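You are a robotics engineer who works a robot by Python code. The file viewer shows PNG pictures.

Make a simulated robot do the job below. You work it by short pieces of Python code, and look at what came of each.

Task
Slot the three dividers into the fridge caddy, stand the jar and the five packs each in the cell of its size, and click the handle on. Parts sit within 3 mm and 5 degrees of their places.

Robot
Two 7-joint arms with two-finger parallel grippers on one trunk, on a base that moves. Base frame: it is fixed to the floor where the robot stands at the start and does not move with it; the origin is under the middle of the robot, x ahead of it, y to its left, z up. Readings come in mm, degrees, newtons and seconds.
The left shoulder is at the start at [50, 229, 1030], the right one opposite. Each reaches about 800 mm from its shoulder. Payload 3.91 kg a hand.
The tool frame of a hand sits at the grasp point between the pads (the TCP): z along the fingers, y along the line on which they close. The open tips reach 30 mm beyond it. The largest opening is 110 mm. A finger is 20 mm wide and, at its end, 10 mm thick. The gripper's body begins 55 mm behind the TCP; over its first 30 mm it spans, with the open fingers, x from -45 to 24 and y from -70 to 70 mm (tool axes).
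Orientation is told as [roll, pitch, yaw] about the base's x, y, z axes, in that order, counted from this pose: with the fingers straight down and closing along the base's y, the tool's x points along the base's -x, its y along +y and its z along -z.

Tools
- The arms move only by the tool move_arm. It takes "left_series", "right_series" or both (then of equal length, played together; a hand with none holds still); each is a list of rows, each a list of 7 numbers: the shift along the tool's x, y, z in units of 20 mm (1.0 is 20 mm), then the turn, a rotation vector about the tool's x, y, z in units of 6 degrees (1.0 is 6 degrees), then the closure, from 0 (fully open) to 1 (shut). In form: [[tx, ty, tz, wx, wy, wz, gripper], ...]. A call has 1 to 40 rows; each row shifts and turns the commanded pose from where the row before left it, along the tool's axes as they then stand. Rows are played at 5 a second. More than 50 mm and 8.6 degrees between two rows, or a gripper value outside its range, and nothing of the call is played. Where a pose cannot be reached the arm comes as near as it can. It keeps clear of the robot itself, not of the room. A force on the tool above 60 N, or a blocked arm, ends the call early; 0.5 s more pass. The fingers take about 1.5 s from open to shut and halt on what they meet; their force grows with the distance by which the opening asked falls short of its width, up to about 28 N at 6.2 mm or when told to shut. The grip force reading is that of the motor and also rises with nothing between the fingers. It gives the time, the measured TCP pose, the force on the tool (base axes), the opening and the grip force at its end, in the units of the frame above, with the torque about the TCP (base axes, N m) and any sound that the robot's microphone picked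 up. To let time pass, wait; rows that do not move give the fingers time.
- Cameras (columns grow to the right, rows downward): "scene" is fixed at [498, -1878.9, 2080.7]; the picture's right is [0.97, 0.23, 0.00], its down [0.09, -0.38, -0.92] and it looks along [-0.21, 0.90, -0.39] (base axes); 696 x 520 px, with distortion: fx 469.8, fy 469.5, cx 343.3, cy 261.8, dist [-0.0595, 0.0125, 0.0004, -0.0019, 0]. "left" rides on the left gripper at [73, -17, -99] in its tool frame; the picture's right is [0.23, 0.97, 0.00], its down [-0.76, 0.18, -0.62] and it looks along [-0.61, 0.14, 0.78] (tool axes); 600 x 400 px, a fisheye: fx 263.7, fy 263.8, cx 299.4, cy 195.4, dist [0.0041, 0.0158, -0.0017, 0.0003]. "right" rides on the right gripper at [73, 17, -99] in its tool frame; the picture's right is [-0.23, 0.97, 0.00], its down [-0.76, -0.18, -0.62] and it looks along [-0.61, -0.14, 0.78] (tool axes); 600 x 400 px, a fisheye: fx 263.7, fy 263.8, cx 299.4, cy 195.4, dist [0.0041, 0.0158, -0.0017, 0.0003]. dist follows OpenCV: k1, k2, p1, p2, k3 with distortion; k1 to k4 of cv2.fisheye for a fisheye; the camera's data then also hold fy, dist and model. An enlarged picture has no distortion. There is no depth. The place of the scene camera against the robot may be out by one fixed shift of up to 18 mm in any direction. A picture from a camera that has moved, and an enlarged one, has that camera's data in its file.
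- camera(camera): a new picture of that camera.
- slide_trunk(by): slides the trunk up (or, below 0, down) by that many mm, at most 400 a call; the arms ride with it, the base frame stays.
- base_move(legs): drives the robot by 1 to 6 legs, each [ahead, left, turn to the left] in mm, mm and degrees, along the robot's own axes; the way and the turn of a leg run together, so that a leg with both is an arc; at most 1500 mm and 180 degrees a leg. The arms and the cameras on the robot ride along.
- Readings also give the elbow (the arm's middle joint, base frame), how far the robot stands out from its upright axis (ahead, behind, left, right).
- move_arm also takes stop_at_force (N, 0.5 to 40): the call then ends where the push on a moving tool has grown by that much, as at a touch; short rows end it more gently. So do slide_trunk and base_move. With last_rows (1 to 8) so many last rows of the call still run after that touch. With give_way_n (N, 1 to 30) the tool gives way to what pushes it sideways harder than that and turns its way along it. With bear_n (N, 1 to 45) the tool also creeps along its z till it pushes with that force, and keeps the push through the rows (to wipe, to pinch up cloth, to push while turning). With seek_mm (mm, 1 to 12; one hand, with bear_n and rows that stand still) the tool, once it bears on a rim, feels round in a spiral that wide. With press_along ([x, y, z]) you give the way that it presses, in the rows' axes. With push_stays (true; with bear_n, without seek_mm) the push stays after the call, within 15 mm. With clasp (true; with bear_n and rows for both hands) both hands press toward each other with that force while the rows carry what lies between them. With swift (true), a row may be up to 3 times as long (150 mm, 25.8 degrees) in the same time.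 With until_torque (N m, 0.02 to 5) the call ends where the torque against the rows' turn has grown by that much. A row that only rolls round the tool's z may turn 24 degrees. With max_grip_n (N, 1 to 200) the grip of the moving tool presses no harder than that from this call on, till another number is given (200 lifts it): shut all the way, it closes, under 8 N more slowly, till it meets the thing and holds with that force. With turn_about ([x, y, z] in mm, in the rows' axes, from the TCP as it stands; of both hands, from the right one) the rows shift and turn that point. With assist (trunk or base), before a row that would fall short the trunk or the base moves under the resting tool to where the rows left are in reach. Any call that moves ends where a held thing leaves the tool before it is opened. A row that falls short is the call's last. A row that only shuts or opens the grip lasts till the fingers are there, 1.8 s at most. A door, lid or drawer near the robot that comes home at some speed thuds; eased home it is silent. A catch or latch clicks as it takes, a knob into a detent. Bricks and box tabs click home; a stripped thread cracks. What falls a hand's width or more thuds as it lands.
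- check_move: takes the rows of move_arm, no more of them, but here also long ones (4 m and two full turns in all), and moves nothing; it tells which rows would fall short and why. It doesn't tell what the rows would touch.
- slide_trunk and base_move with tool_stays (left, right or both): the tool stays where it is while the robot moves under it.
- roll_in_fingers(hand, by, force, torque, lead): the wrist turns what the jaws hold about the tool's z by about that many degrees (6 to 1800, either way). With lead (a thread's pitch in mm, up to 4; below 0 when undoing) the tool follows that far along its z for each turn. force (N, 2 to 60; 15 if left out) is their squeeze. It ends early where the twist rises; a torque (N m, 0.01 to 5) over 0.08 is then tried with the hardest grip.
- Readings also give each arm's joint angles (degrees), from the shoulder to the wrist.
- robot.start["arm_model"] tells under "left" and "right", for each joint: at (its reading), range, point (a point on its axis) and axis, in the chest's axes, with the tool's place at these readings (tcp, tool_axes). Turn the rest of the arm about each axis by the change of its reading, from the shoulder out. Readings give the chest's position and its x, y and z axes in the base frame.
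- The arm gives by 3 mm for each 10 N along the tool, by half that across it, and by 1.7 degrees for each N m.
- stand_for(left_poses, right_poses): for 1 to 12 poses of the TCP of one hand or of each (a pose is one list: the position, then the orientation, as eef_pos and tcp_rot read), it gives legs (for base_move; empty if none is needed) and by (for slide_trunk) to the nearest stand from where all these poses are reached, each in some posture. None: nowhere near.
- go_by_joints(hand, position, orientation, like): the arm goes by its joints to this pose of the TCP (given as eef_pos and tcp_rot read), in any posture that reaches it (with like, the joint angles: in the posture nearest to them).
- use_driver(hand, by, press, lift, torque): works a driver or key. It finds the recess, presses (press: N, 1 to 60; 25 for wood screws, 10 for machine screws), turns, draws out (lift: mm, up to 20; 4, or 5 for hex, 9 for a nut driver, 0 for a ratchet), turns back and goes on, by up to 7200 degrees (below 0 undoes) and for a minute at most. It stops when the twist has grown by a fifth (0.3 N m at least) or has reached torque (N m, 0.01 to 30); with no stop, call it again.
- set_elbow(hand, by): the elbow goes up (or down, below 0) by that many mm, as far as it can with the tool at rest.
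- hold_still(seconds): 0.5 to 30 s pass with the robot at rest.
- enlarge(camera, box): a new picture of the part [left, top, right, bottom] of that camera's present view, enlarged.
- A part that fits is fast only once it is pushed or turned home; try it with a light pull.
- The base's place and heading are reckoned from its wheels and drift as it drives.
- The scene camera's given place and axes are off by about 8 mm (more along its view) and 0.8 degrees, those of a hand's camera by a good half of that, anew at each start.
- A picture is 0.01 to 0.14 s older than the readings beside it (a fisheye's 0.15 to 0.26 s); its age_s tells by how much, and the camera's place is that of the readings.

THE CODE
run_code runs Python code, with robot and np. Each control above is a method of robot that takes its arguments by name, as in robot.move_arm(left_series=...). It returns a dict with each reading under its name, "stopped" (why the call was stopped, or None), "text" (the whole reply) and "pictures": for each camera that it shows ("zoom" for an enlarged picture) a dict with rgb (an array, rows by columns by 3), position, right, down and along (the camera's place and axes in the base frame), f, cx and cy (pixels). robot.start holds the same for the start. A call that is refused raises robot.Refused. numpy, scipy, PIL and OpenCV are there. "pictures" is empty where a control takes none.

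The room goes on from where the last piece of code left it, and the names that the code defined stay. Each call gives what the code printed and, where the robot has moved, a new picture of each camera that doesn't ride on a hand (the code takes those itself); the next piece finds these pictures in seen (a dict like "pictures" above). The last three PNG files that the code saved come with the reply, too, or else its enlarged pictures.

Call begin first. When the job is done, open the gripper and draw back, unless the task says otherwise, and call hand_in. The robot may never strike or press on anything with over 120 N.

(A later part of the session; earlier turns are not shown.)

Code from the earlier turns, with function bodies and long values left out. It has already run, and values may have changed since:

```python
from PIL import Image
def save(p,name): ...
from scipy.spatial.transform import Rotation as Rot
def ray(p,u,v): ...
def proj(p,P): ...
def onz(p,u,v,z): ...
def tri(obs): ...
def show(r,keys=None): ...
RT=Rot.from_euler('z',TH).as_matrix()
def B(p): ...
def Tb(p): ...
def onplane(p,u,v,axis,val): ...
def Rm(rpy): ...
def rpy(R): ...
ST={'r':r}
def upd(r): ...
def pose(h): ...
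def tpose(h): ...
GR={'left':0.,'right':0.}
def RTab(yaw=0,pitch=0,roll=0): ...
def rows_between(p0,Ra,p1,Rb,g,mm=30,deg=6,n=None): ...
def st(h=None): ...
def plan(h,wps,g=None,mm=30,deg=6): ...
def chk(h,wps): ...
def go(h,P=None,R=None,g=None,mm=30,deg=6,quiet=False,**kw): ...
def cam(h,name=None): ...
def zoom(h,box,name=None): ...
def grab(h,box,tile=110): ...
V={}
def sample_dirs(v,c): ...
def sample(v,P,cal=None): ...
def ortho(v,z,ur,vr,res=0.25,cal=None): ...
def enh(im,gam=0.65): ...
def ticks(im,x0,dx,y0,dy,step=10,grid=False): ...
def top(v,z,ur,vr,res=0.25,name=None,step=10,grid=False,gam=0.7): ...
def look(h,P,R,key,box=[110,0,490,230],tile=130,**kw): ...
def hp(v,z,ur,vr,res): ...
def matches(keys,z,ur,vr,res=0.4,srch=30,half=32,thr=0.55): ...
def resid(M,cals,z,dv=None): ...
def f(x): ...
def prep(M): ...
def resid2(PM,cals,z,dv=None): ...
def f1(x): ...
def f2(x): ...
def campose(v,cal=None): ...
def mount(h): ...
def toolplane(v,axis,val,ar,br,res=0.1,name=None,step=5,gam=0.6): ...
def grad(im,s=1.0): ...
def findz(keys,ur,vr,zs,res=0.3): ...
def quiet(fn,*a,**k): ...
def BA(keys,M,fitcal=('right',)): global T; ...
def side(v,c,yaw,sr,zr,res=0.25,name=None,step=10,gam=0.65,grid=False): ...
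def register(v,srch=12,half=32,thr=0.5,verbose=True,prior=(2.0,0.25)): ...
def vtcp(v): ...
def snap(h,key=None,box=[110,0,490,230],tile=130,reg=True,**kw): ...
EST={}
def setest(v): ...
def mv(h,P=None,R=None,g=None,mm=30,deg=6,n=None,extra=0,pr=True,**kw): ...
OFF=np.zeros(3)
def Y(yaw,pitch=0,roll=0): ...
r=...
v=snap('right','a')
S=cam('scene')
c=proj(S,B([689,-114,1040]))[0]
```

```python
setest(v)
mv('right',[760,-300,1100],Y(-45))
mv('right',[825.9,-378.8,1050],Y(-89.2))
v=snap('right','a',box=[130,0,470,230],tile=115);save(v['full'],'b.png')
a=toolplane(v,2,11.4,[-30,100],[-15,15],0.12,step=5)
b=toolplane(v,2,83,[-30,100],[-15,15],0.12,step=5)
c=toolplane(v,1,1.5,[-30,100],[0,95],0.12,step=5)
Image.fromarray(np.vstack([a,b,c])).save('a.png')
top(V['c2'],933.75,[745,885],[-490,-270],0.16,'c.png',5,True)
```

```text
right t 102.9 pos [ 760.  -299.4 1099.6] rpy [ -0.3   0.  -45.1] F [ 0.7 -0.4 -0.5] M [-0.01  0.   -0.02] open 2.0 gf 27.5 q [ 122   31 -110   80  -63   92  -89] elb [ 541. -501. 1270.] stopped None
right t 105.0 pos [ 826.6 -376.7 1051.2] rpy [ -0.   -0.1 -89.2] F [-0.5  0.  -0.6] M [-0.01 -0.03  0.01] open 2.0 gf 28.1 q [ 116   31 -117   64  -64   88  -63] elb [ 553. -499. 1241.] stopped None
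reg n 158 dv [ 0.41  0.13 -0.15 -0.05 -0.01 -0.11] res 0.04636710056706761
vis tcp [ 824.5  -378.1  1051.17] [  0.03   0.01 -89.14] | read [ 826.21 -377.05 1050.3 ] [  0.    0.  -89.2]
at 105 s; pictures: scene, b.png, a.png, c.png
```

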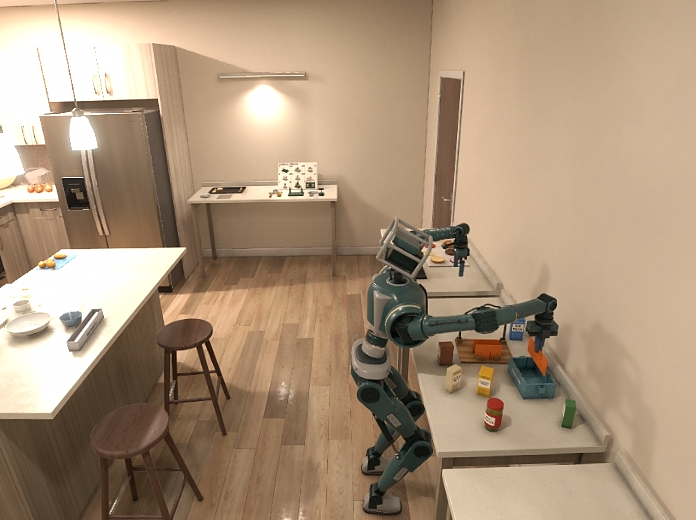

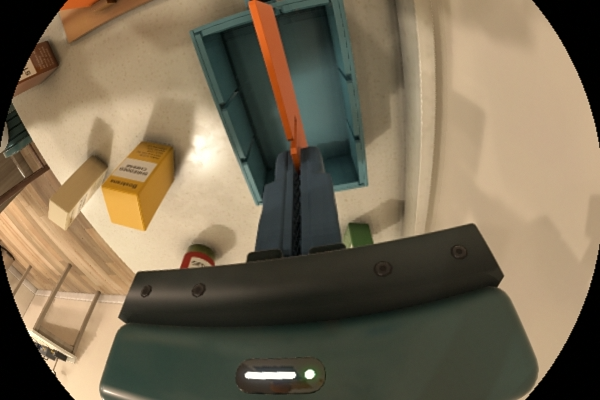

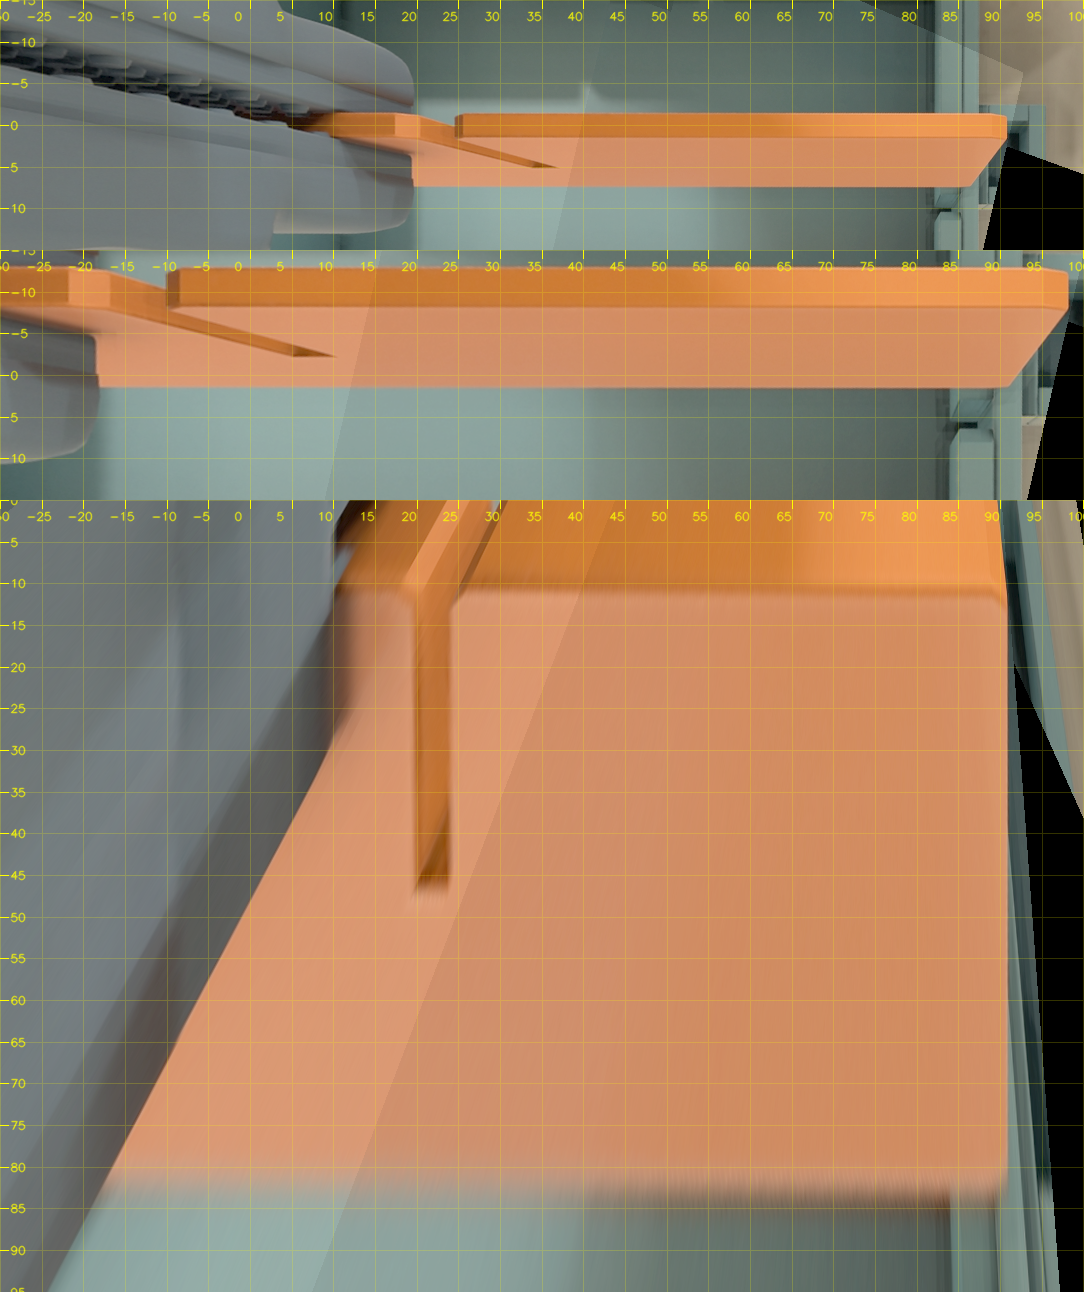

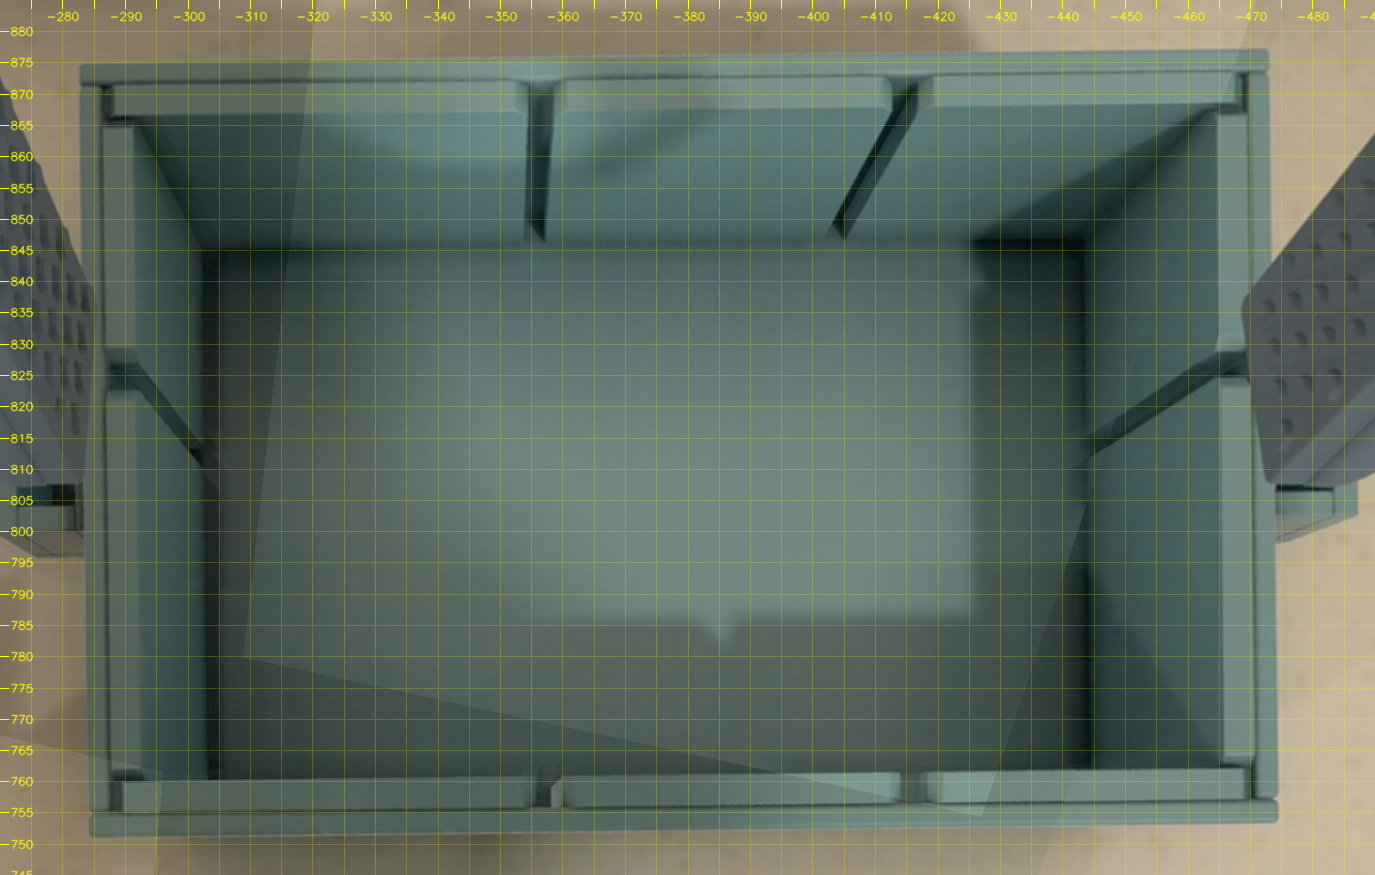

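```python
def align(h,P,R,tol=0.35,it=5,tolz=1.0,box=[110,0,490,230],gain=1.0,**kw):
    P=np.array(P,float)
    for i in range(it):
        v=quiet(snap,h,box=box,**kw)
        if 'dv' not in v: print('no registration');return v
        setest(v);p,Rt=EST[h];e=P-p;ea=np.degrees(Rot.from_matrix(R@Rt.T).as_rotvec())
        print('align err',e,ea)
        if (np.abs(e[:2]).max()<tol and abs(e[2])<tolz and np.abs(ea).max()<0.2) or i==it-1: break
        mv(h,p+e*gain,R,extra=1,pr=False)
    return v
setest(v)
mv('right',[826.0,-379.2,1021],Y(-89.25),mm=10)
v=align('right',[826.0,-379.2,1020.5],Y(-89.25))
top(v,934,[795,860],[-330,-265],0.1,'a.png',5)
S=cam('scene');c=proj(S,B([826,-379,960]))[0]
zz=zoom('scene',[c[0]-45,c[1]-34,c[0]+45,c[1]+34],'b.png')
```

```text
right t 106.6 pos [ 826.7 -377.4 1020. ] rpy [  0.    0.  -89.6] F [ 0.2 -0.1 -0.6] M [0.   0.01 0.04] open 2.0 gf 27.9 q [ 113   32 -118   66  -66   85  -62] elb [ 557. -507. 1228.] stopped None
align err [0.33 0.   0.21] [ 0.02 -0.04  0.3 ]
align err [-0.32  0.14 -0.02] [ 0.01 -0.04 -0.21]
align err [-0.28  0.22 -0.04] [ 0.01 -0.04 -0.2 ]
at 109 s; pictures: scene, a.png, b.png
```

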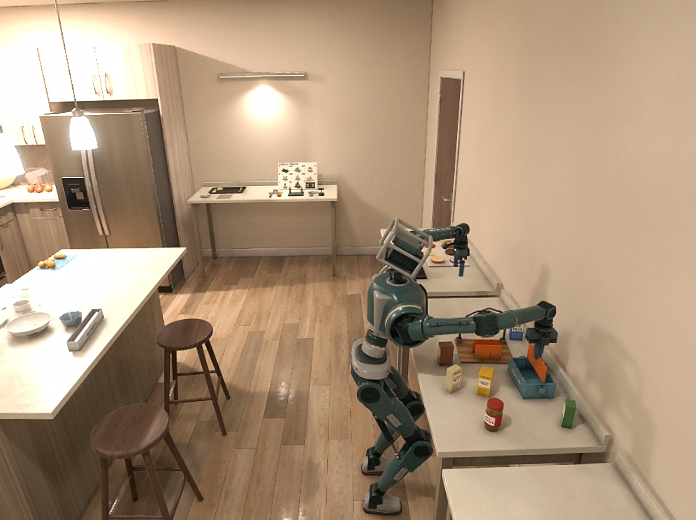

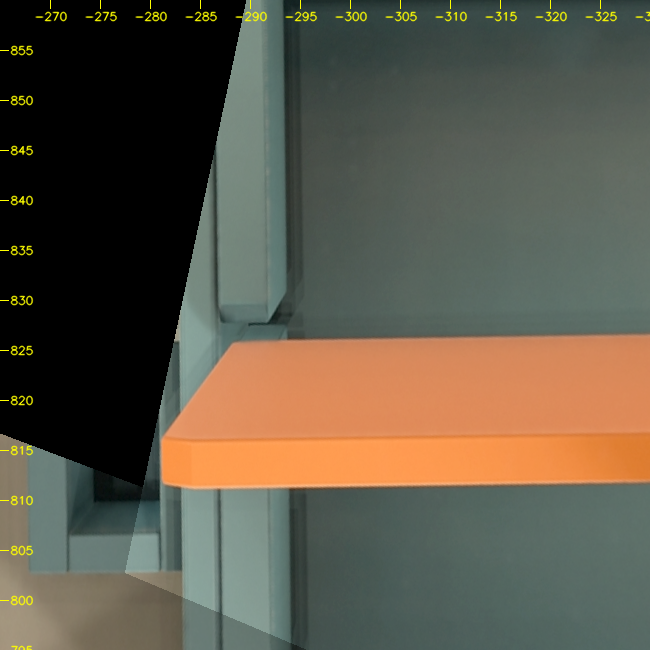

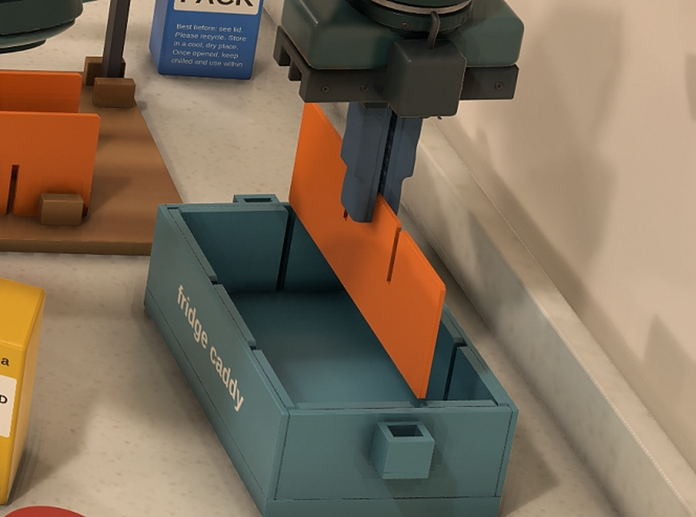

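```python
r=mv('right',[None,None,1006],mm=2,stop_at_force=4)
v=snap('right')
S=cam('scene');c=proj(S,B([826,-379,940]))[0]
CB=[c[0]-45,c[1]-34,c[0]+45,c[1]+34]
zz=zoom('scene',CB,'b.png')
```

```text
** estimate reset; wanted [ 826.28 -379.42 1006.  ]
right t 111.1 pos [ 827.4 -378.3 1015.1] rpy [  0.1   0.1 -89.1] F [0.6 1.5 0.7] M [ 0.08 -0.03  0.05] open 2.0 gf 28.1 q [ 113   31 -119   66  -65   83  -62] elb [ 557. -506. 1230.] stopped stopped in row 6 (right hand): the force on the tool changed by as much as was asked; the commanded pose now lies on the row's line, as far along as the tool got
reg n 168 dv [1.   0.84 0.11 0.01 0.08 0.02] res 0.04955558693026774
vis tcp [ 826.31 -379.82 1015.23] [ -0.     0.09 -89.02] | read [ 827.36 -378.25 1015.1 ] [  0.    0.1 -89.1]
at 112 s; pictures: scene, b.png
```

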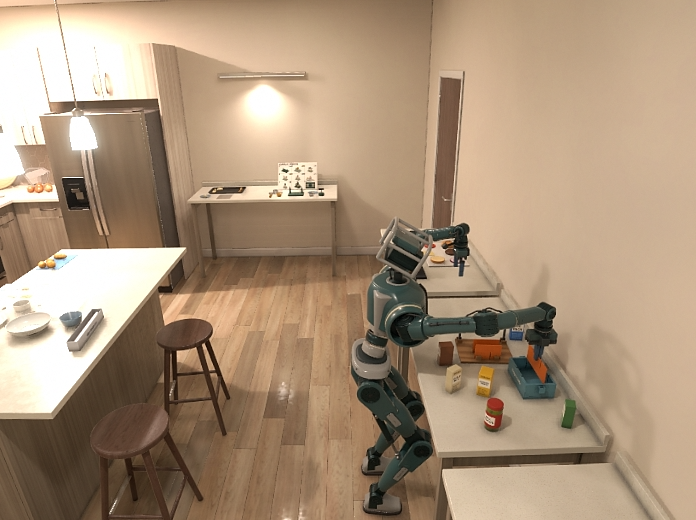

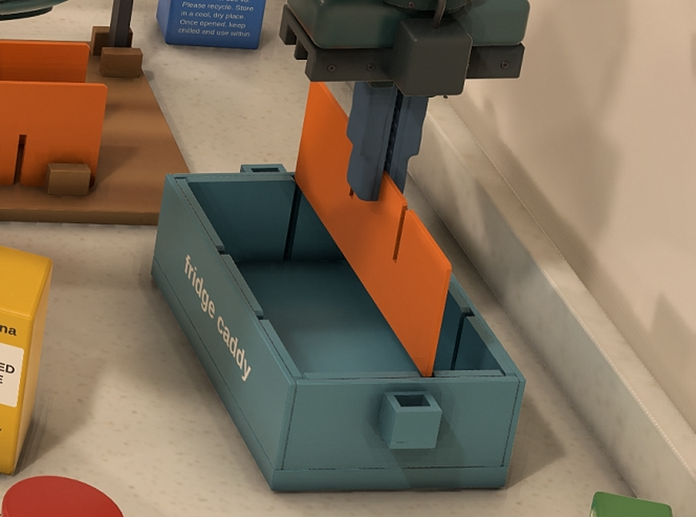

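```python
a=top(v,933,[805,845],[-315,-275],0.07,None,5)
b=toolplane(v,1,1.5,[50,100],[45,95],0.0875,step=5)
Image.fromarray(np.hstack([a[:571],b[:571]])).save('a.png')
c=proj(S,B([826,-465,935]))[0];zoom('scene',[c[0]-20,c[1]-15,c[0]+20,c[1]+15],'b.png')
r=upd(robot.hold_still(seconds=1.5));st('right')
```

```text
right t 113.1 pos [ 827.3 -378.3 1015.1] rpy [  0.    0.  -89.1] F [-0.3  2.6  1.7] M [ 0.04 -0.05  0.01] open 2.0 gf 28.2 q [ 113   31 -119   66  -65   84  -62] elb [ 557. -506. 1230.] stopped None
at 113 s; pictures: scene, a.png, b.png
```

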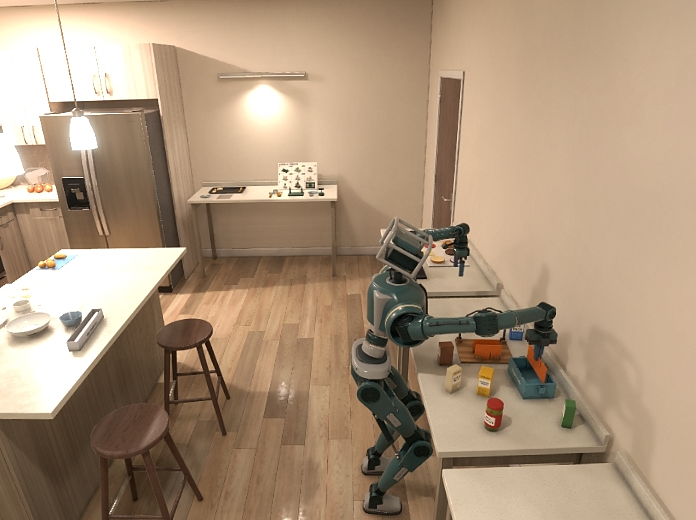

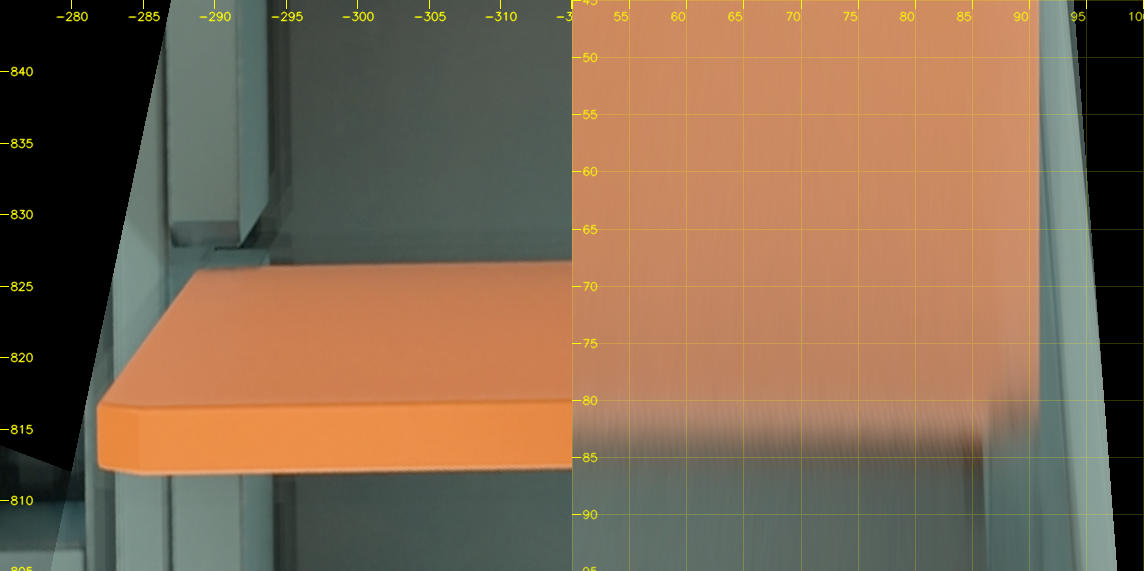

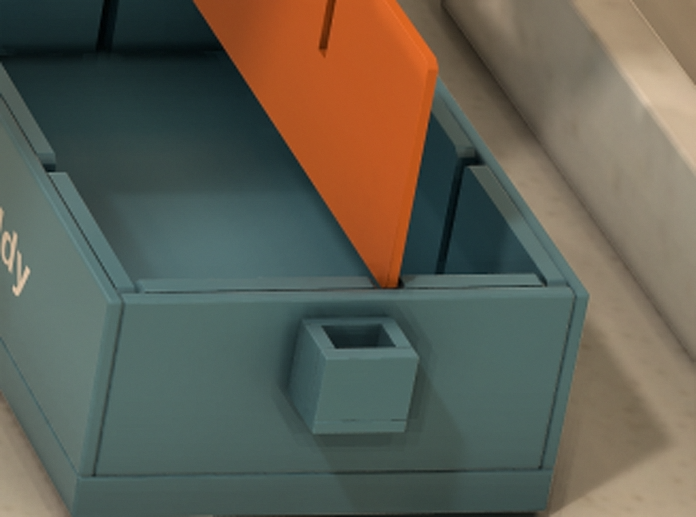

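```python
setest(v)
r=mv('right',[826.6,-378.8,1015.6],Y(-89.2),extra=2)
r=mv('right',[None,None,1003],mm=2,stop_at_force=5,extra=2)
v=snap('right')
zz=zoom('scene',CB,'b.png')
```

```text
right t 113.7 pos [ 827.4 -378.4 1015.2] rpy [  0.    0.  -89.5] F [0.  1.  0.9] M [ 0.03 -0.04  0.04] open 2.0 gf 28.1 q [ 113   31 -119   66  -65   83  -62] elb [ 557. -505. 1232.] stopped None
right t 115.7 pos [ 827.7 -378.  1000.9] rpy [ -0.1   0.  -89.5] F [ 0.1 -0.6 -1.4] M [-0.01  0.02  0.03] open 2.0 gf 28.5 q [ 112   31 -119   67  -66   82  -61] elb [ 561. -506. 1226.] stopped None
reg n 142 dv [-0.03 -0.07 -0.64 -0.04  0.07 -0.02] res 0.049362832213887486
vis tcp [ 826.61 -378.35 1002.24] [ -0.01   0.06 -89.53] | read [ 827.69 -378.13 1000.9 ] [ -0.1   0.  -89.5]
at 116 s; pictures: scene, b.png
```

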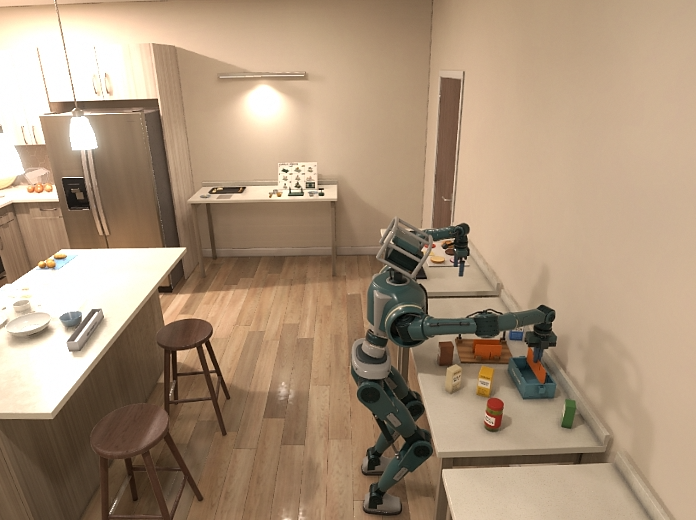

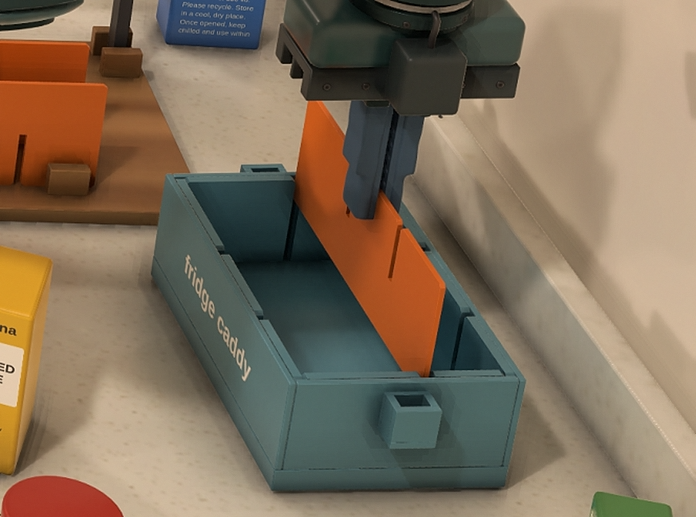

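```python
setest(v)
r=mv('right',[826.4,-378.7,975],Y(-89.4),mm=3,stop_at_force=6,extra=2)
if not r['stopped']:
    r=mv('right',[None,None,950],mm=2,stop_at_force=6,extra=2)
v=snap('right');st('right')
zz=zoom('scene',CB,'b.png')
```

```text
right t 118.8 pos [ 828.  -378.7  974.6] rpy [ -0.1   0.  -89.5] F [ 0.9 -0.3 -1.4] M [ 0.    0.01 -0.02] open 2.0 gf 28.1 q [ 109   32 -120   68  -67   79  -61] elb [ 561. -509. 1213.] stopped None
** estimate reset; wanted [ 826.4 -378.7  950. ]
right t 121.5 pos [ 826.4 -378.2  960.2] rpy [  0.    0.  -89.5] F [ 0.1 -0.1  0. ] M [-0.04  0.02 -0.02] open 2.0 gf 28.2 q [ 108   32 -120   68  -68   78  -60] elb [ 564. -510. 1208.] stopped stopped in row 11 (right hand): the force on the tool changed by as much as was asked; the commanded pose now lies on the row's line, as far along as the tool got
reg n 70 dv [-0.87 -0.54 -0.23  0.03  0.18 -0.01] res 0.048863482485586474
vis tcp [ 826.31 -378.98  960.84] [  0.03  -0.03 -89.49] | read [ 826.43 -378.23  960.2 ] [ -0.1   0.  -89.5]
right t 122.0 pos [ 826.4 -378.2  960.2] rpy [ -0.1   0.  -89.5] F [ 0.1 -0.4  0.8] M [-0.02  0.01  0.01] open 2.0 gf 28.0 q [ 108   32 -120   68  -68   78  -60] elb [ 564. -510. 1208.] stopped None
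at 122 s; pictures: scene, b.png
```

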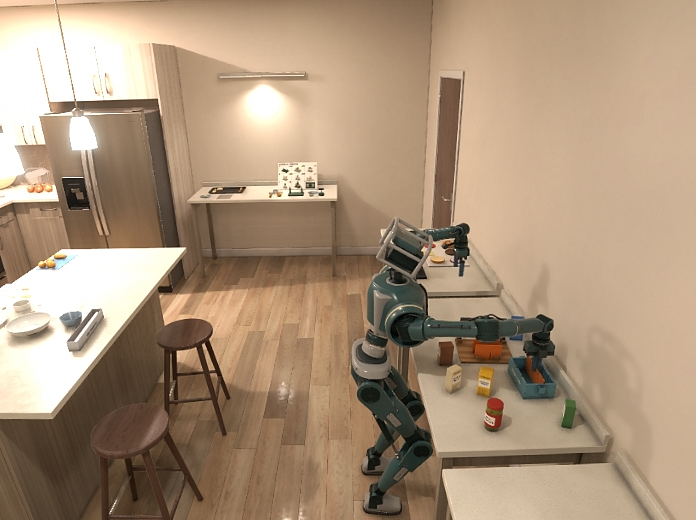

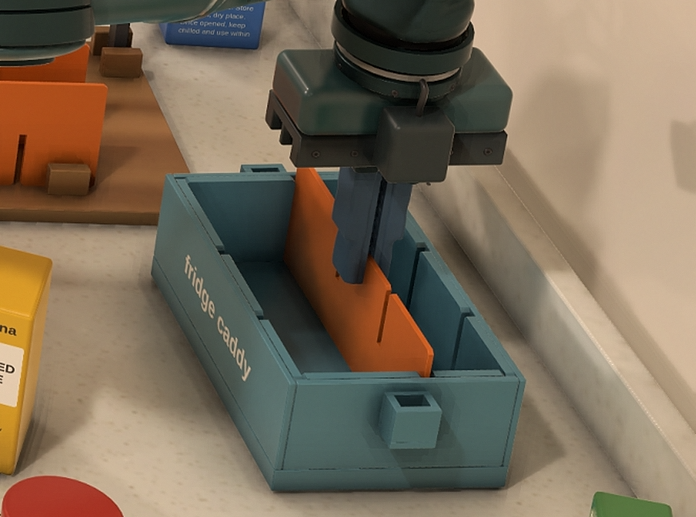

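```python
a=top(V['c4'],878,[750,880],[-480,-280],0.2,None,10,True)
Image.fromarray(a).save('a.png')
side(V['c1'],[867.2,-378.6],90.75,[-100,100],[860,945],0.2,'b.png',grid=True);
```

```text
at 122 s; pictures: a.png, b.png
```

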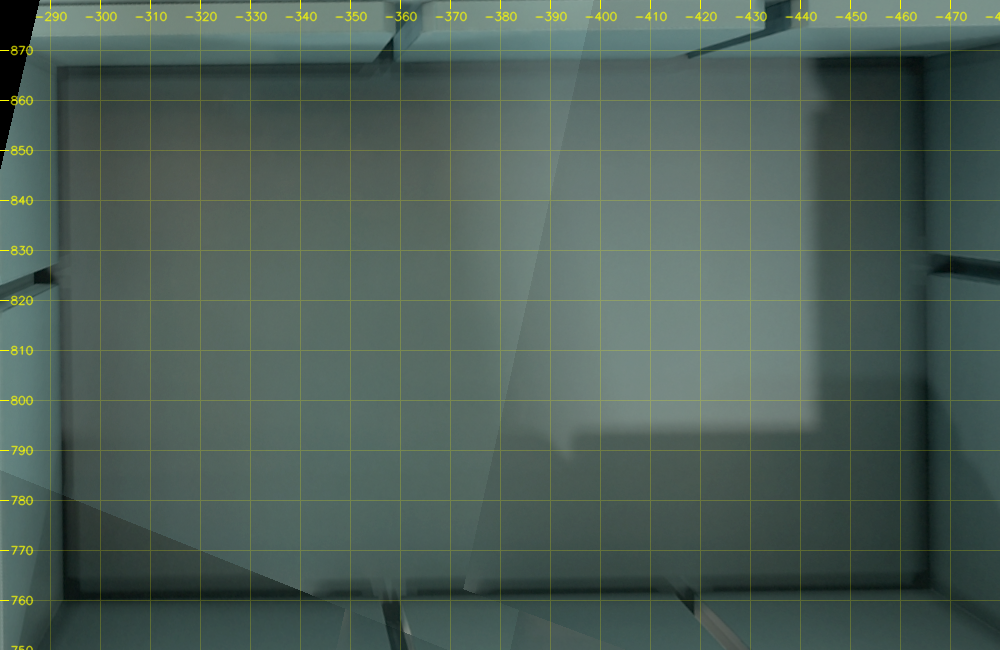

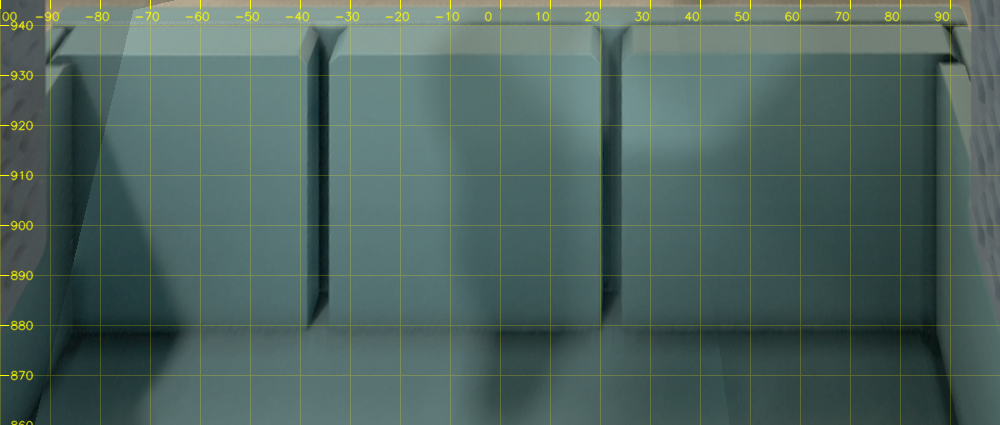

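```python
setest(v)
r=mv('right',[None,None,957.8],mm=1,extra=3)
r=mv('right',[None,None,960.3],mm=3,extra=1)
r=mv('right',g=0.85,extra=2)
r=mv('right',[None,None,1040],mm=20)
mv('right',[805,-370,1060],Y(0,12))
v=snap('right','cad1',tile=115)
top(v,949.5,[745,885],[-490,-270],0.2,'a.png',10,True)
zz=zoom('scene',CB,'b.png')
```

```text
right t 123.5 pos [ 826.4 -378.2  960.2] rpy [  0.1   0.  -89.5] F [-0.9 -1.5  7.1] M [-0.06  0.01  0.04] open 2.0 gf 27.2 q [ 108   32 -120   68  -68   78  -60] elb [ 564. -510. 1208.] stopped None
right t 124.0 pos [ 826.6 -378.2  960.2] rpy [  0.    0.  -89.5] F [0.2 0.4 2.3] M [-0.05  0.02 -0.03] open 2.0 gf 27.5 q [ 108   32 -120   68  -68   78  -60] elb [ 564. -510. 1208.] stopped None
right t 125.0 pos [ 826.6 -378.8  958.4] rpy [  0.    0.  -89.5] F [-0.1  0.5  0.2] M [0.01 0.01 0.  ] open 16.9 gf 0.1 q [ 108   32 -120   68  -68   78  -60] elb [ 564. -510. 1208.] stopped None
right t 126.2 pos [ 826.4 -377.5 1039.2] rpy [  0.    0.  -89.5] F [-0.1 -1.1 -0.9] M [0. 0. 0.] open 16.9 gf 0.1 q [ 114   31 -117   65  -66   87  -62] elb [ 556. -503. 1238.] stopped None
right t 129.8 pos [ 806.2 -368.6 1058.2] rpy [-0.3 12.   0.2] F [-0.1 -0.2  0.3] M [-0.02  0.07 -0.01] open 16.9 gf 0.1 q [ 109   27 -106   56  -67  104 -152] elb [ 573. -486. 1219.] stopped None
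reg n 332 dv [ 0.04  0.24 -0.35 -0.02  0.14  0.06] res 0.03425335361083626
vis tcp [ 806.26 -368.94 1059.37] [-0.39 11.94 -0.02] | read [ 806.08 -368.78 1058.  ] [-0.3 12.   0.1]
at 130 s; pictures: scene, a.png, b.png
```

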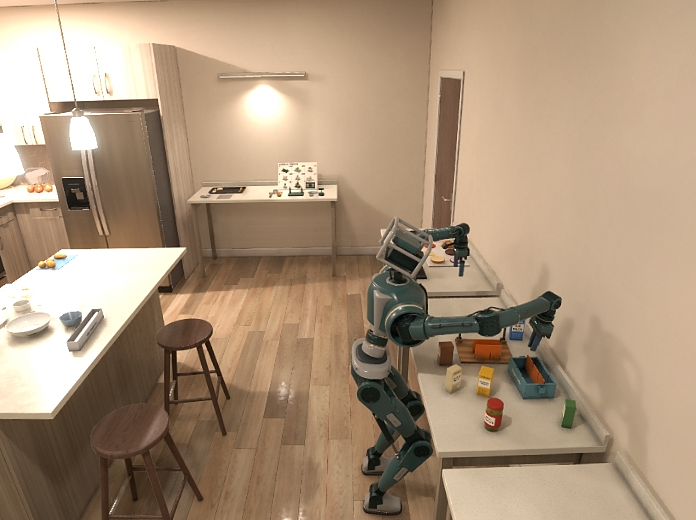

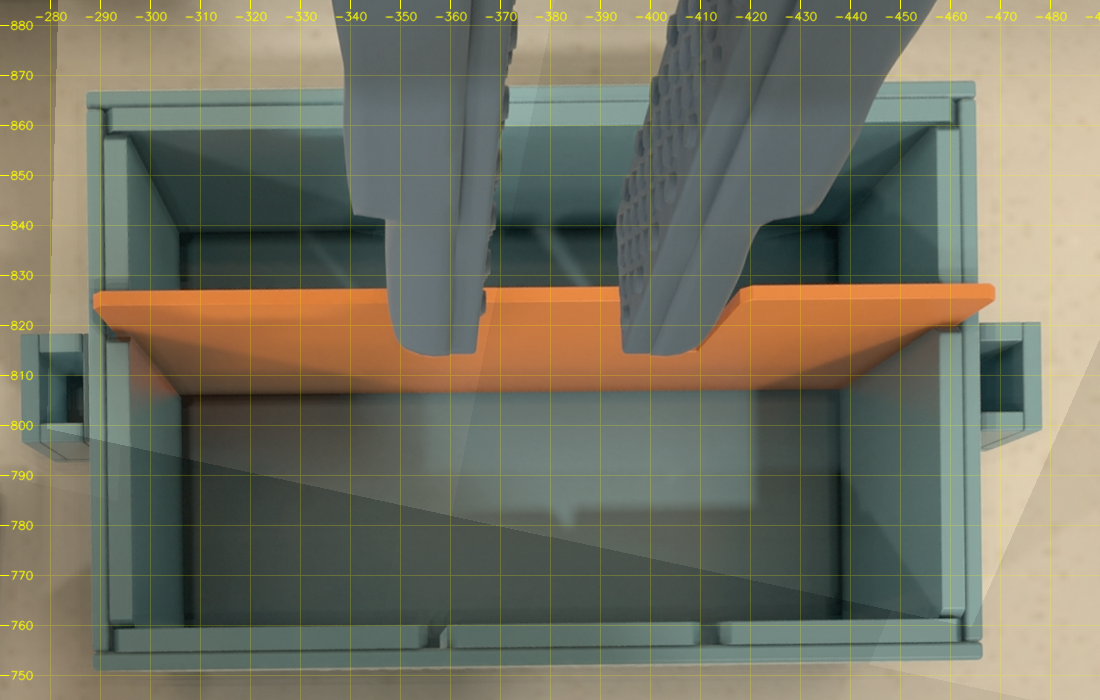

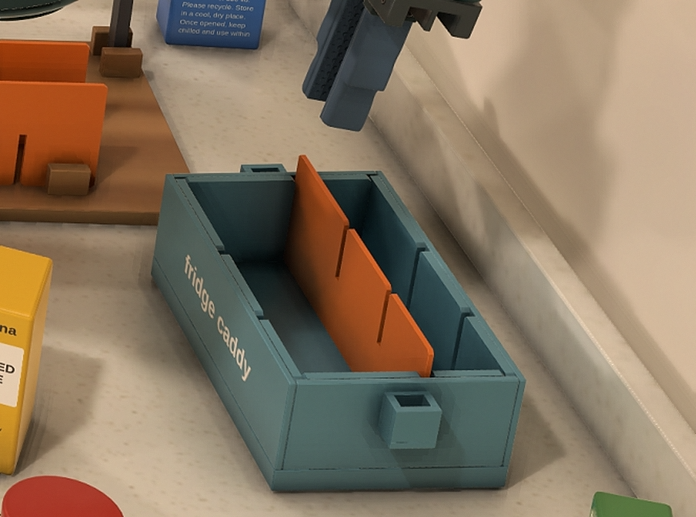

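```python
setest(v)
mv('right',g=0,extra=2,pr=False)
v=snap('right','cad1',tile=115)
a=top(v,949.5,[815,840],[-430,-340],0.08,None,5,True)
b=top(v,933.75,[862,882],[-430,-340],0.08,None,5,True)
c=top(v,933.75,[747,767],[-430,-340],0.08,None,5,True)
Image.fromarray(np.vstack([b,a,c])).save('a.png')
```

```text
reg n 298 dv [ 0.13  0.47 -0.39 -0.04  0.15  0.02] res 0.030626158786020596
vis tcp [ 806.32 -368.77 1059.33] [-0.4  11.94 -0.06] | read [ 806.11 -368.69 1058.1 ] [-0.3 12.   0.1]
at 133 s; pictures: scene, a.png
```

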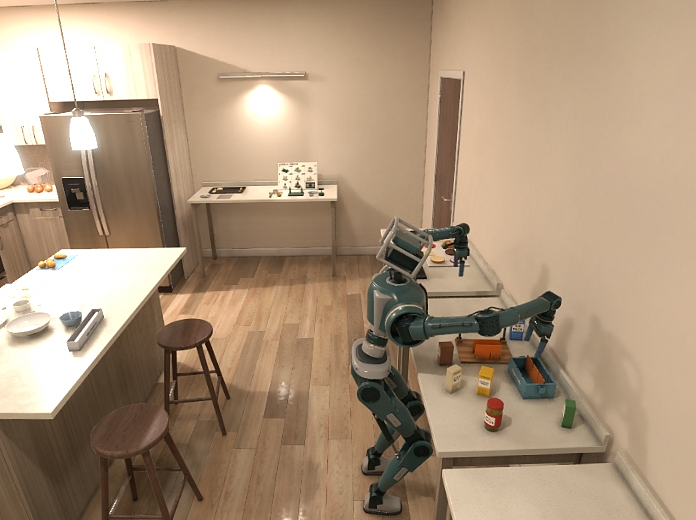

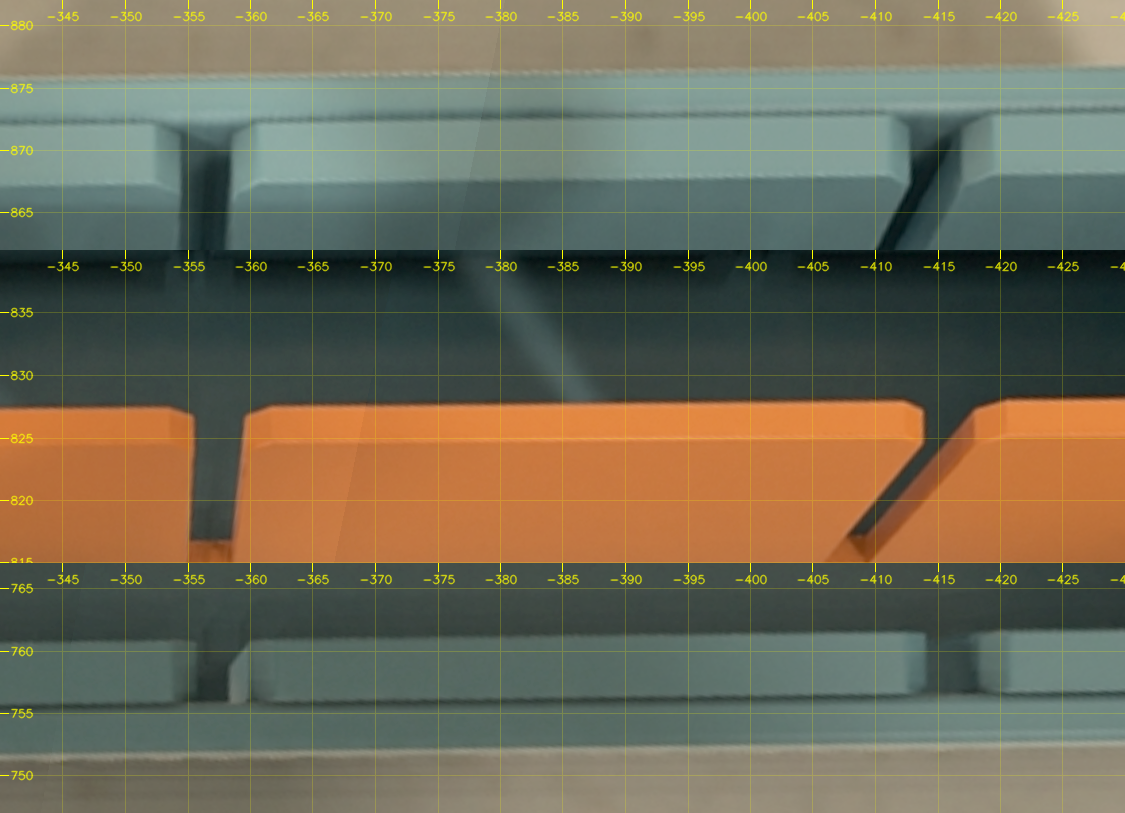

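```python
setest(v)
mv('right',[675,-202.8,1060],Y(-3.7),g=0.82)
mv('right',[675,-202.8,985],Y(-3.7))
v=align('right',[675,-202.8,980],Y(-3.7),tol=1.0,tolz=2)
top(v,943.5,[600,760],[-240,-130],0.2,'a.png',10,True)
```

```text
right t 134.8 pos [ 674.  -201.4 1060.5] rpy [ 0.1 -0.1 -3.5] F [0.9 0.3 0.5] M [0.01 0.01 0.01] open 19.9 gf 0.0 q [ 118   26 -103  100  -65   86 -106] elb [ 557. -480. 1261.] stopped None
right t 135.9 pos [ 674.3 -202.9  984.3] rpy [ 0.1  0.  -3.5] F [ 0.8 -0.2  0.1] M [-0.   -0.02  0.  ] open 19.9 gf 0.1 q [ 112   26 -108  103  -72   78 -104] elb [ 569. -479. 1232.] stopped None
align err [-0.22  0.05 -4.61] [-0.03 -0.02 -0.22]
align err [-0.13  0.04 -0.65] [-0.04 -0.04  0.27]
align err [-0.18 -1.04  0.23] [-0.03 -0.02 -0.23]
align err [-0.06  0.36  0.26] [-0.04 -0.04  0.26]
align err [ 0.36  0.38 -0.16] [-0.04 -0.03 -0.23]
at 141 s; pictures: scene, a.png
```

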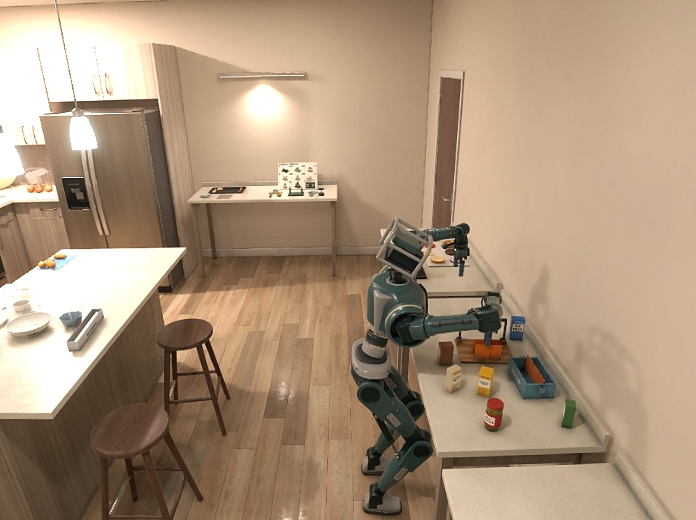

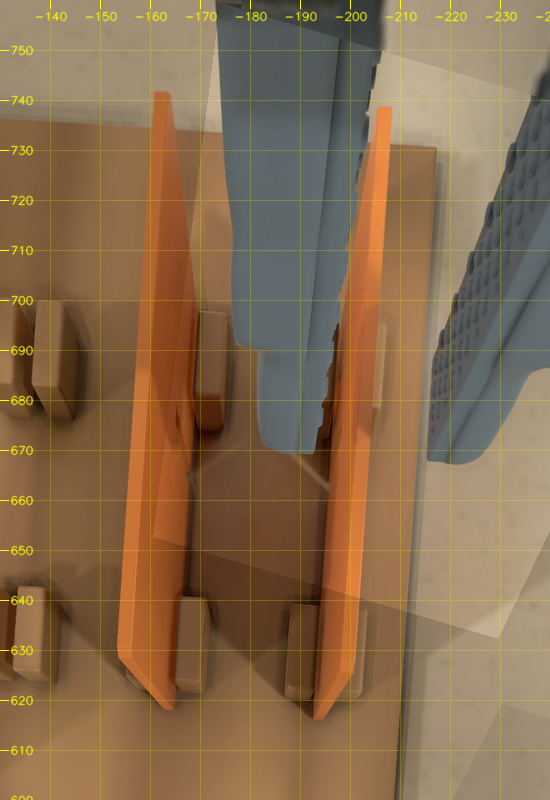

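```python
def align(h,P,R,tol=0.4,it=5,tolz=1.5,tola=0.32,box=[110,0,490,230],**kw):
    P=np.array(P,float)
    for i in range(it):
        v=quiet(snap,h,box=box,**kw)
        if 'dv' not in v: print('no registration');return v
        setest(v);p,Rt=EST[h];e=P-p;ea=np.degrees(Rot.from_matrix(R@Rt.T).as_rotvec())
        print('align err',e,ea)
        if (np.abs(e[:2]).max()<tol and abs(e[2])<tolz and np.abs(ea).max()<tola) or i==it-1: break
        ea2=np.where(np.abs(ea)<tola,0,ea*0.8);e2=np.where(np.abs(e)<2,e*0.75,e)
        mv(h,p+e2,Rot.from_rotvec(np.radians(ea2)).as_matrix()@Rt,extra=1,pr=False)
    return v
r=mv('right',[675,-202.8,953],stop_at_force=5,mm=10)
v=align('right',[675,-202.7,953],Y(-3.7),tol=0.8)
r=mv('right',g=1.0,extra=3)
r=mv('right',[None,None,975],mm=5,stop_at_force=10)
if not r['stopped']:
    r=mv('right',[None,None,1075],mm=20)
    mv('right',[806.2,-357.4,1060],Y(0.65))
v=snap('right','a',box=[130,0,470,230],tile=115)
def inhand(v,zt,zb,xr=[-30,70]):
    a=toolplane(v,2,zt,xr,[-10,10],0.1,step=5)
    b=toolplane(v,2,zb,xr,[-10,10],0.1,step=5)
    c=toolplane(v,1,1.5,xr,[0,90],0.1,step=5)
    Image.fromarray(np.vstack([a,b,c])).save('a.png')
inhand(v,9.5,81)
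zz=zoom('scene',[CB[0],CB[1]-20,CB[2],CB[3]-20],'b.png')
```

```text
right t 142.1 pos [ 674.3 -202.3  952.9] rpy [ 0.1  0.  -3.4] F [-0.3  0.2 -0.6] M [-0.    0.03  0.04] open 19.9 gf 0.0 q [ 110   25 -111  104  -75   74 -103] elb [ 575. -474. 1220.] stopped None
align err [ 0.19 -0.61  0.06] [-0.03 -0.03 -0.24]
right t 143.8 pos [ 674.3 -202.4  953. ] rpy [ 0.1  0.  -3.4] F [ 0.4 -0.2 -1.5] M [-0.01 -0.02  0.01] open 1.9 gf 27.8 q [ 110   25 -111  104  -75   74 -103] elb [ 575. -474. 1220.] stopped None
right t 145.3 pos [ 674.4 -203.7  975. ] rpy [ 0.2  0.  -3.4] F [ 0.2  0.6 -0.4] M [0.02 0.01 0.  ] open 1.9 gf 27.8 q [ 112   26 -109  104  -73   76 -104] elb [ 575. -478. 1229.] stopped None
right t 146.8 pos [ 673.9 -202.2 1075.6] rpy [ 0.2  0.1 -3.4] F [-0.5 -0.5  0.3] M [-0.01  0.    0.03] open 1.9 gf 28.9 q [ 120   26 -102   99  -64   87 -107] elb [ 554. -478. 1269.] stopped None
right t 148.7 pos [ 806.8 -359.  1060.1] rpy [-0.1  0.   0.7] F [-0.6 -0.2 -0.3] M [ 0.03  0.   -0.06] open 1.9 gf 27.8 q [ 113   33 -108   71  -71   92 -146] elb [ 553. -513. 1232.] stopped None
reg n 182 dv [ 0.05  0.31  0.56 -0.14 -0.04 -0.05] res 0.029125508855713633
vis tcp [ 806.23 -358.34 1060.09] [-0.11 -0.04  0.69] | read [ 806.69 -358.64 1059.8 ] [-0.1  0.   0.7]
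at 149 s; pictures: scene, a.png, b.png
```

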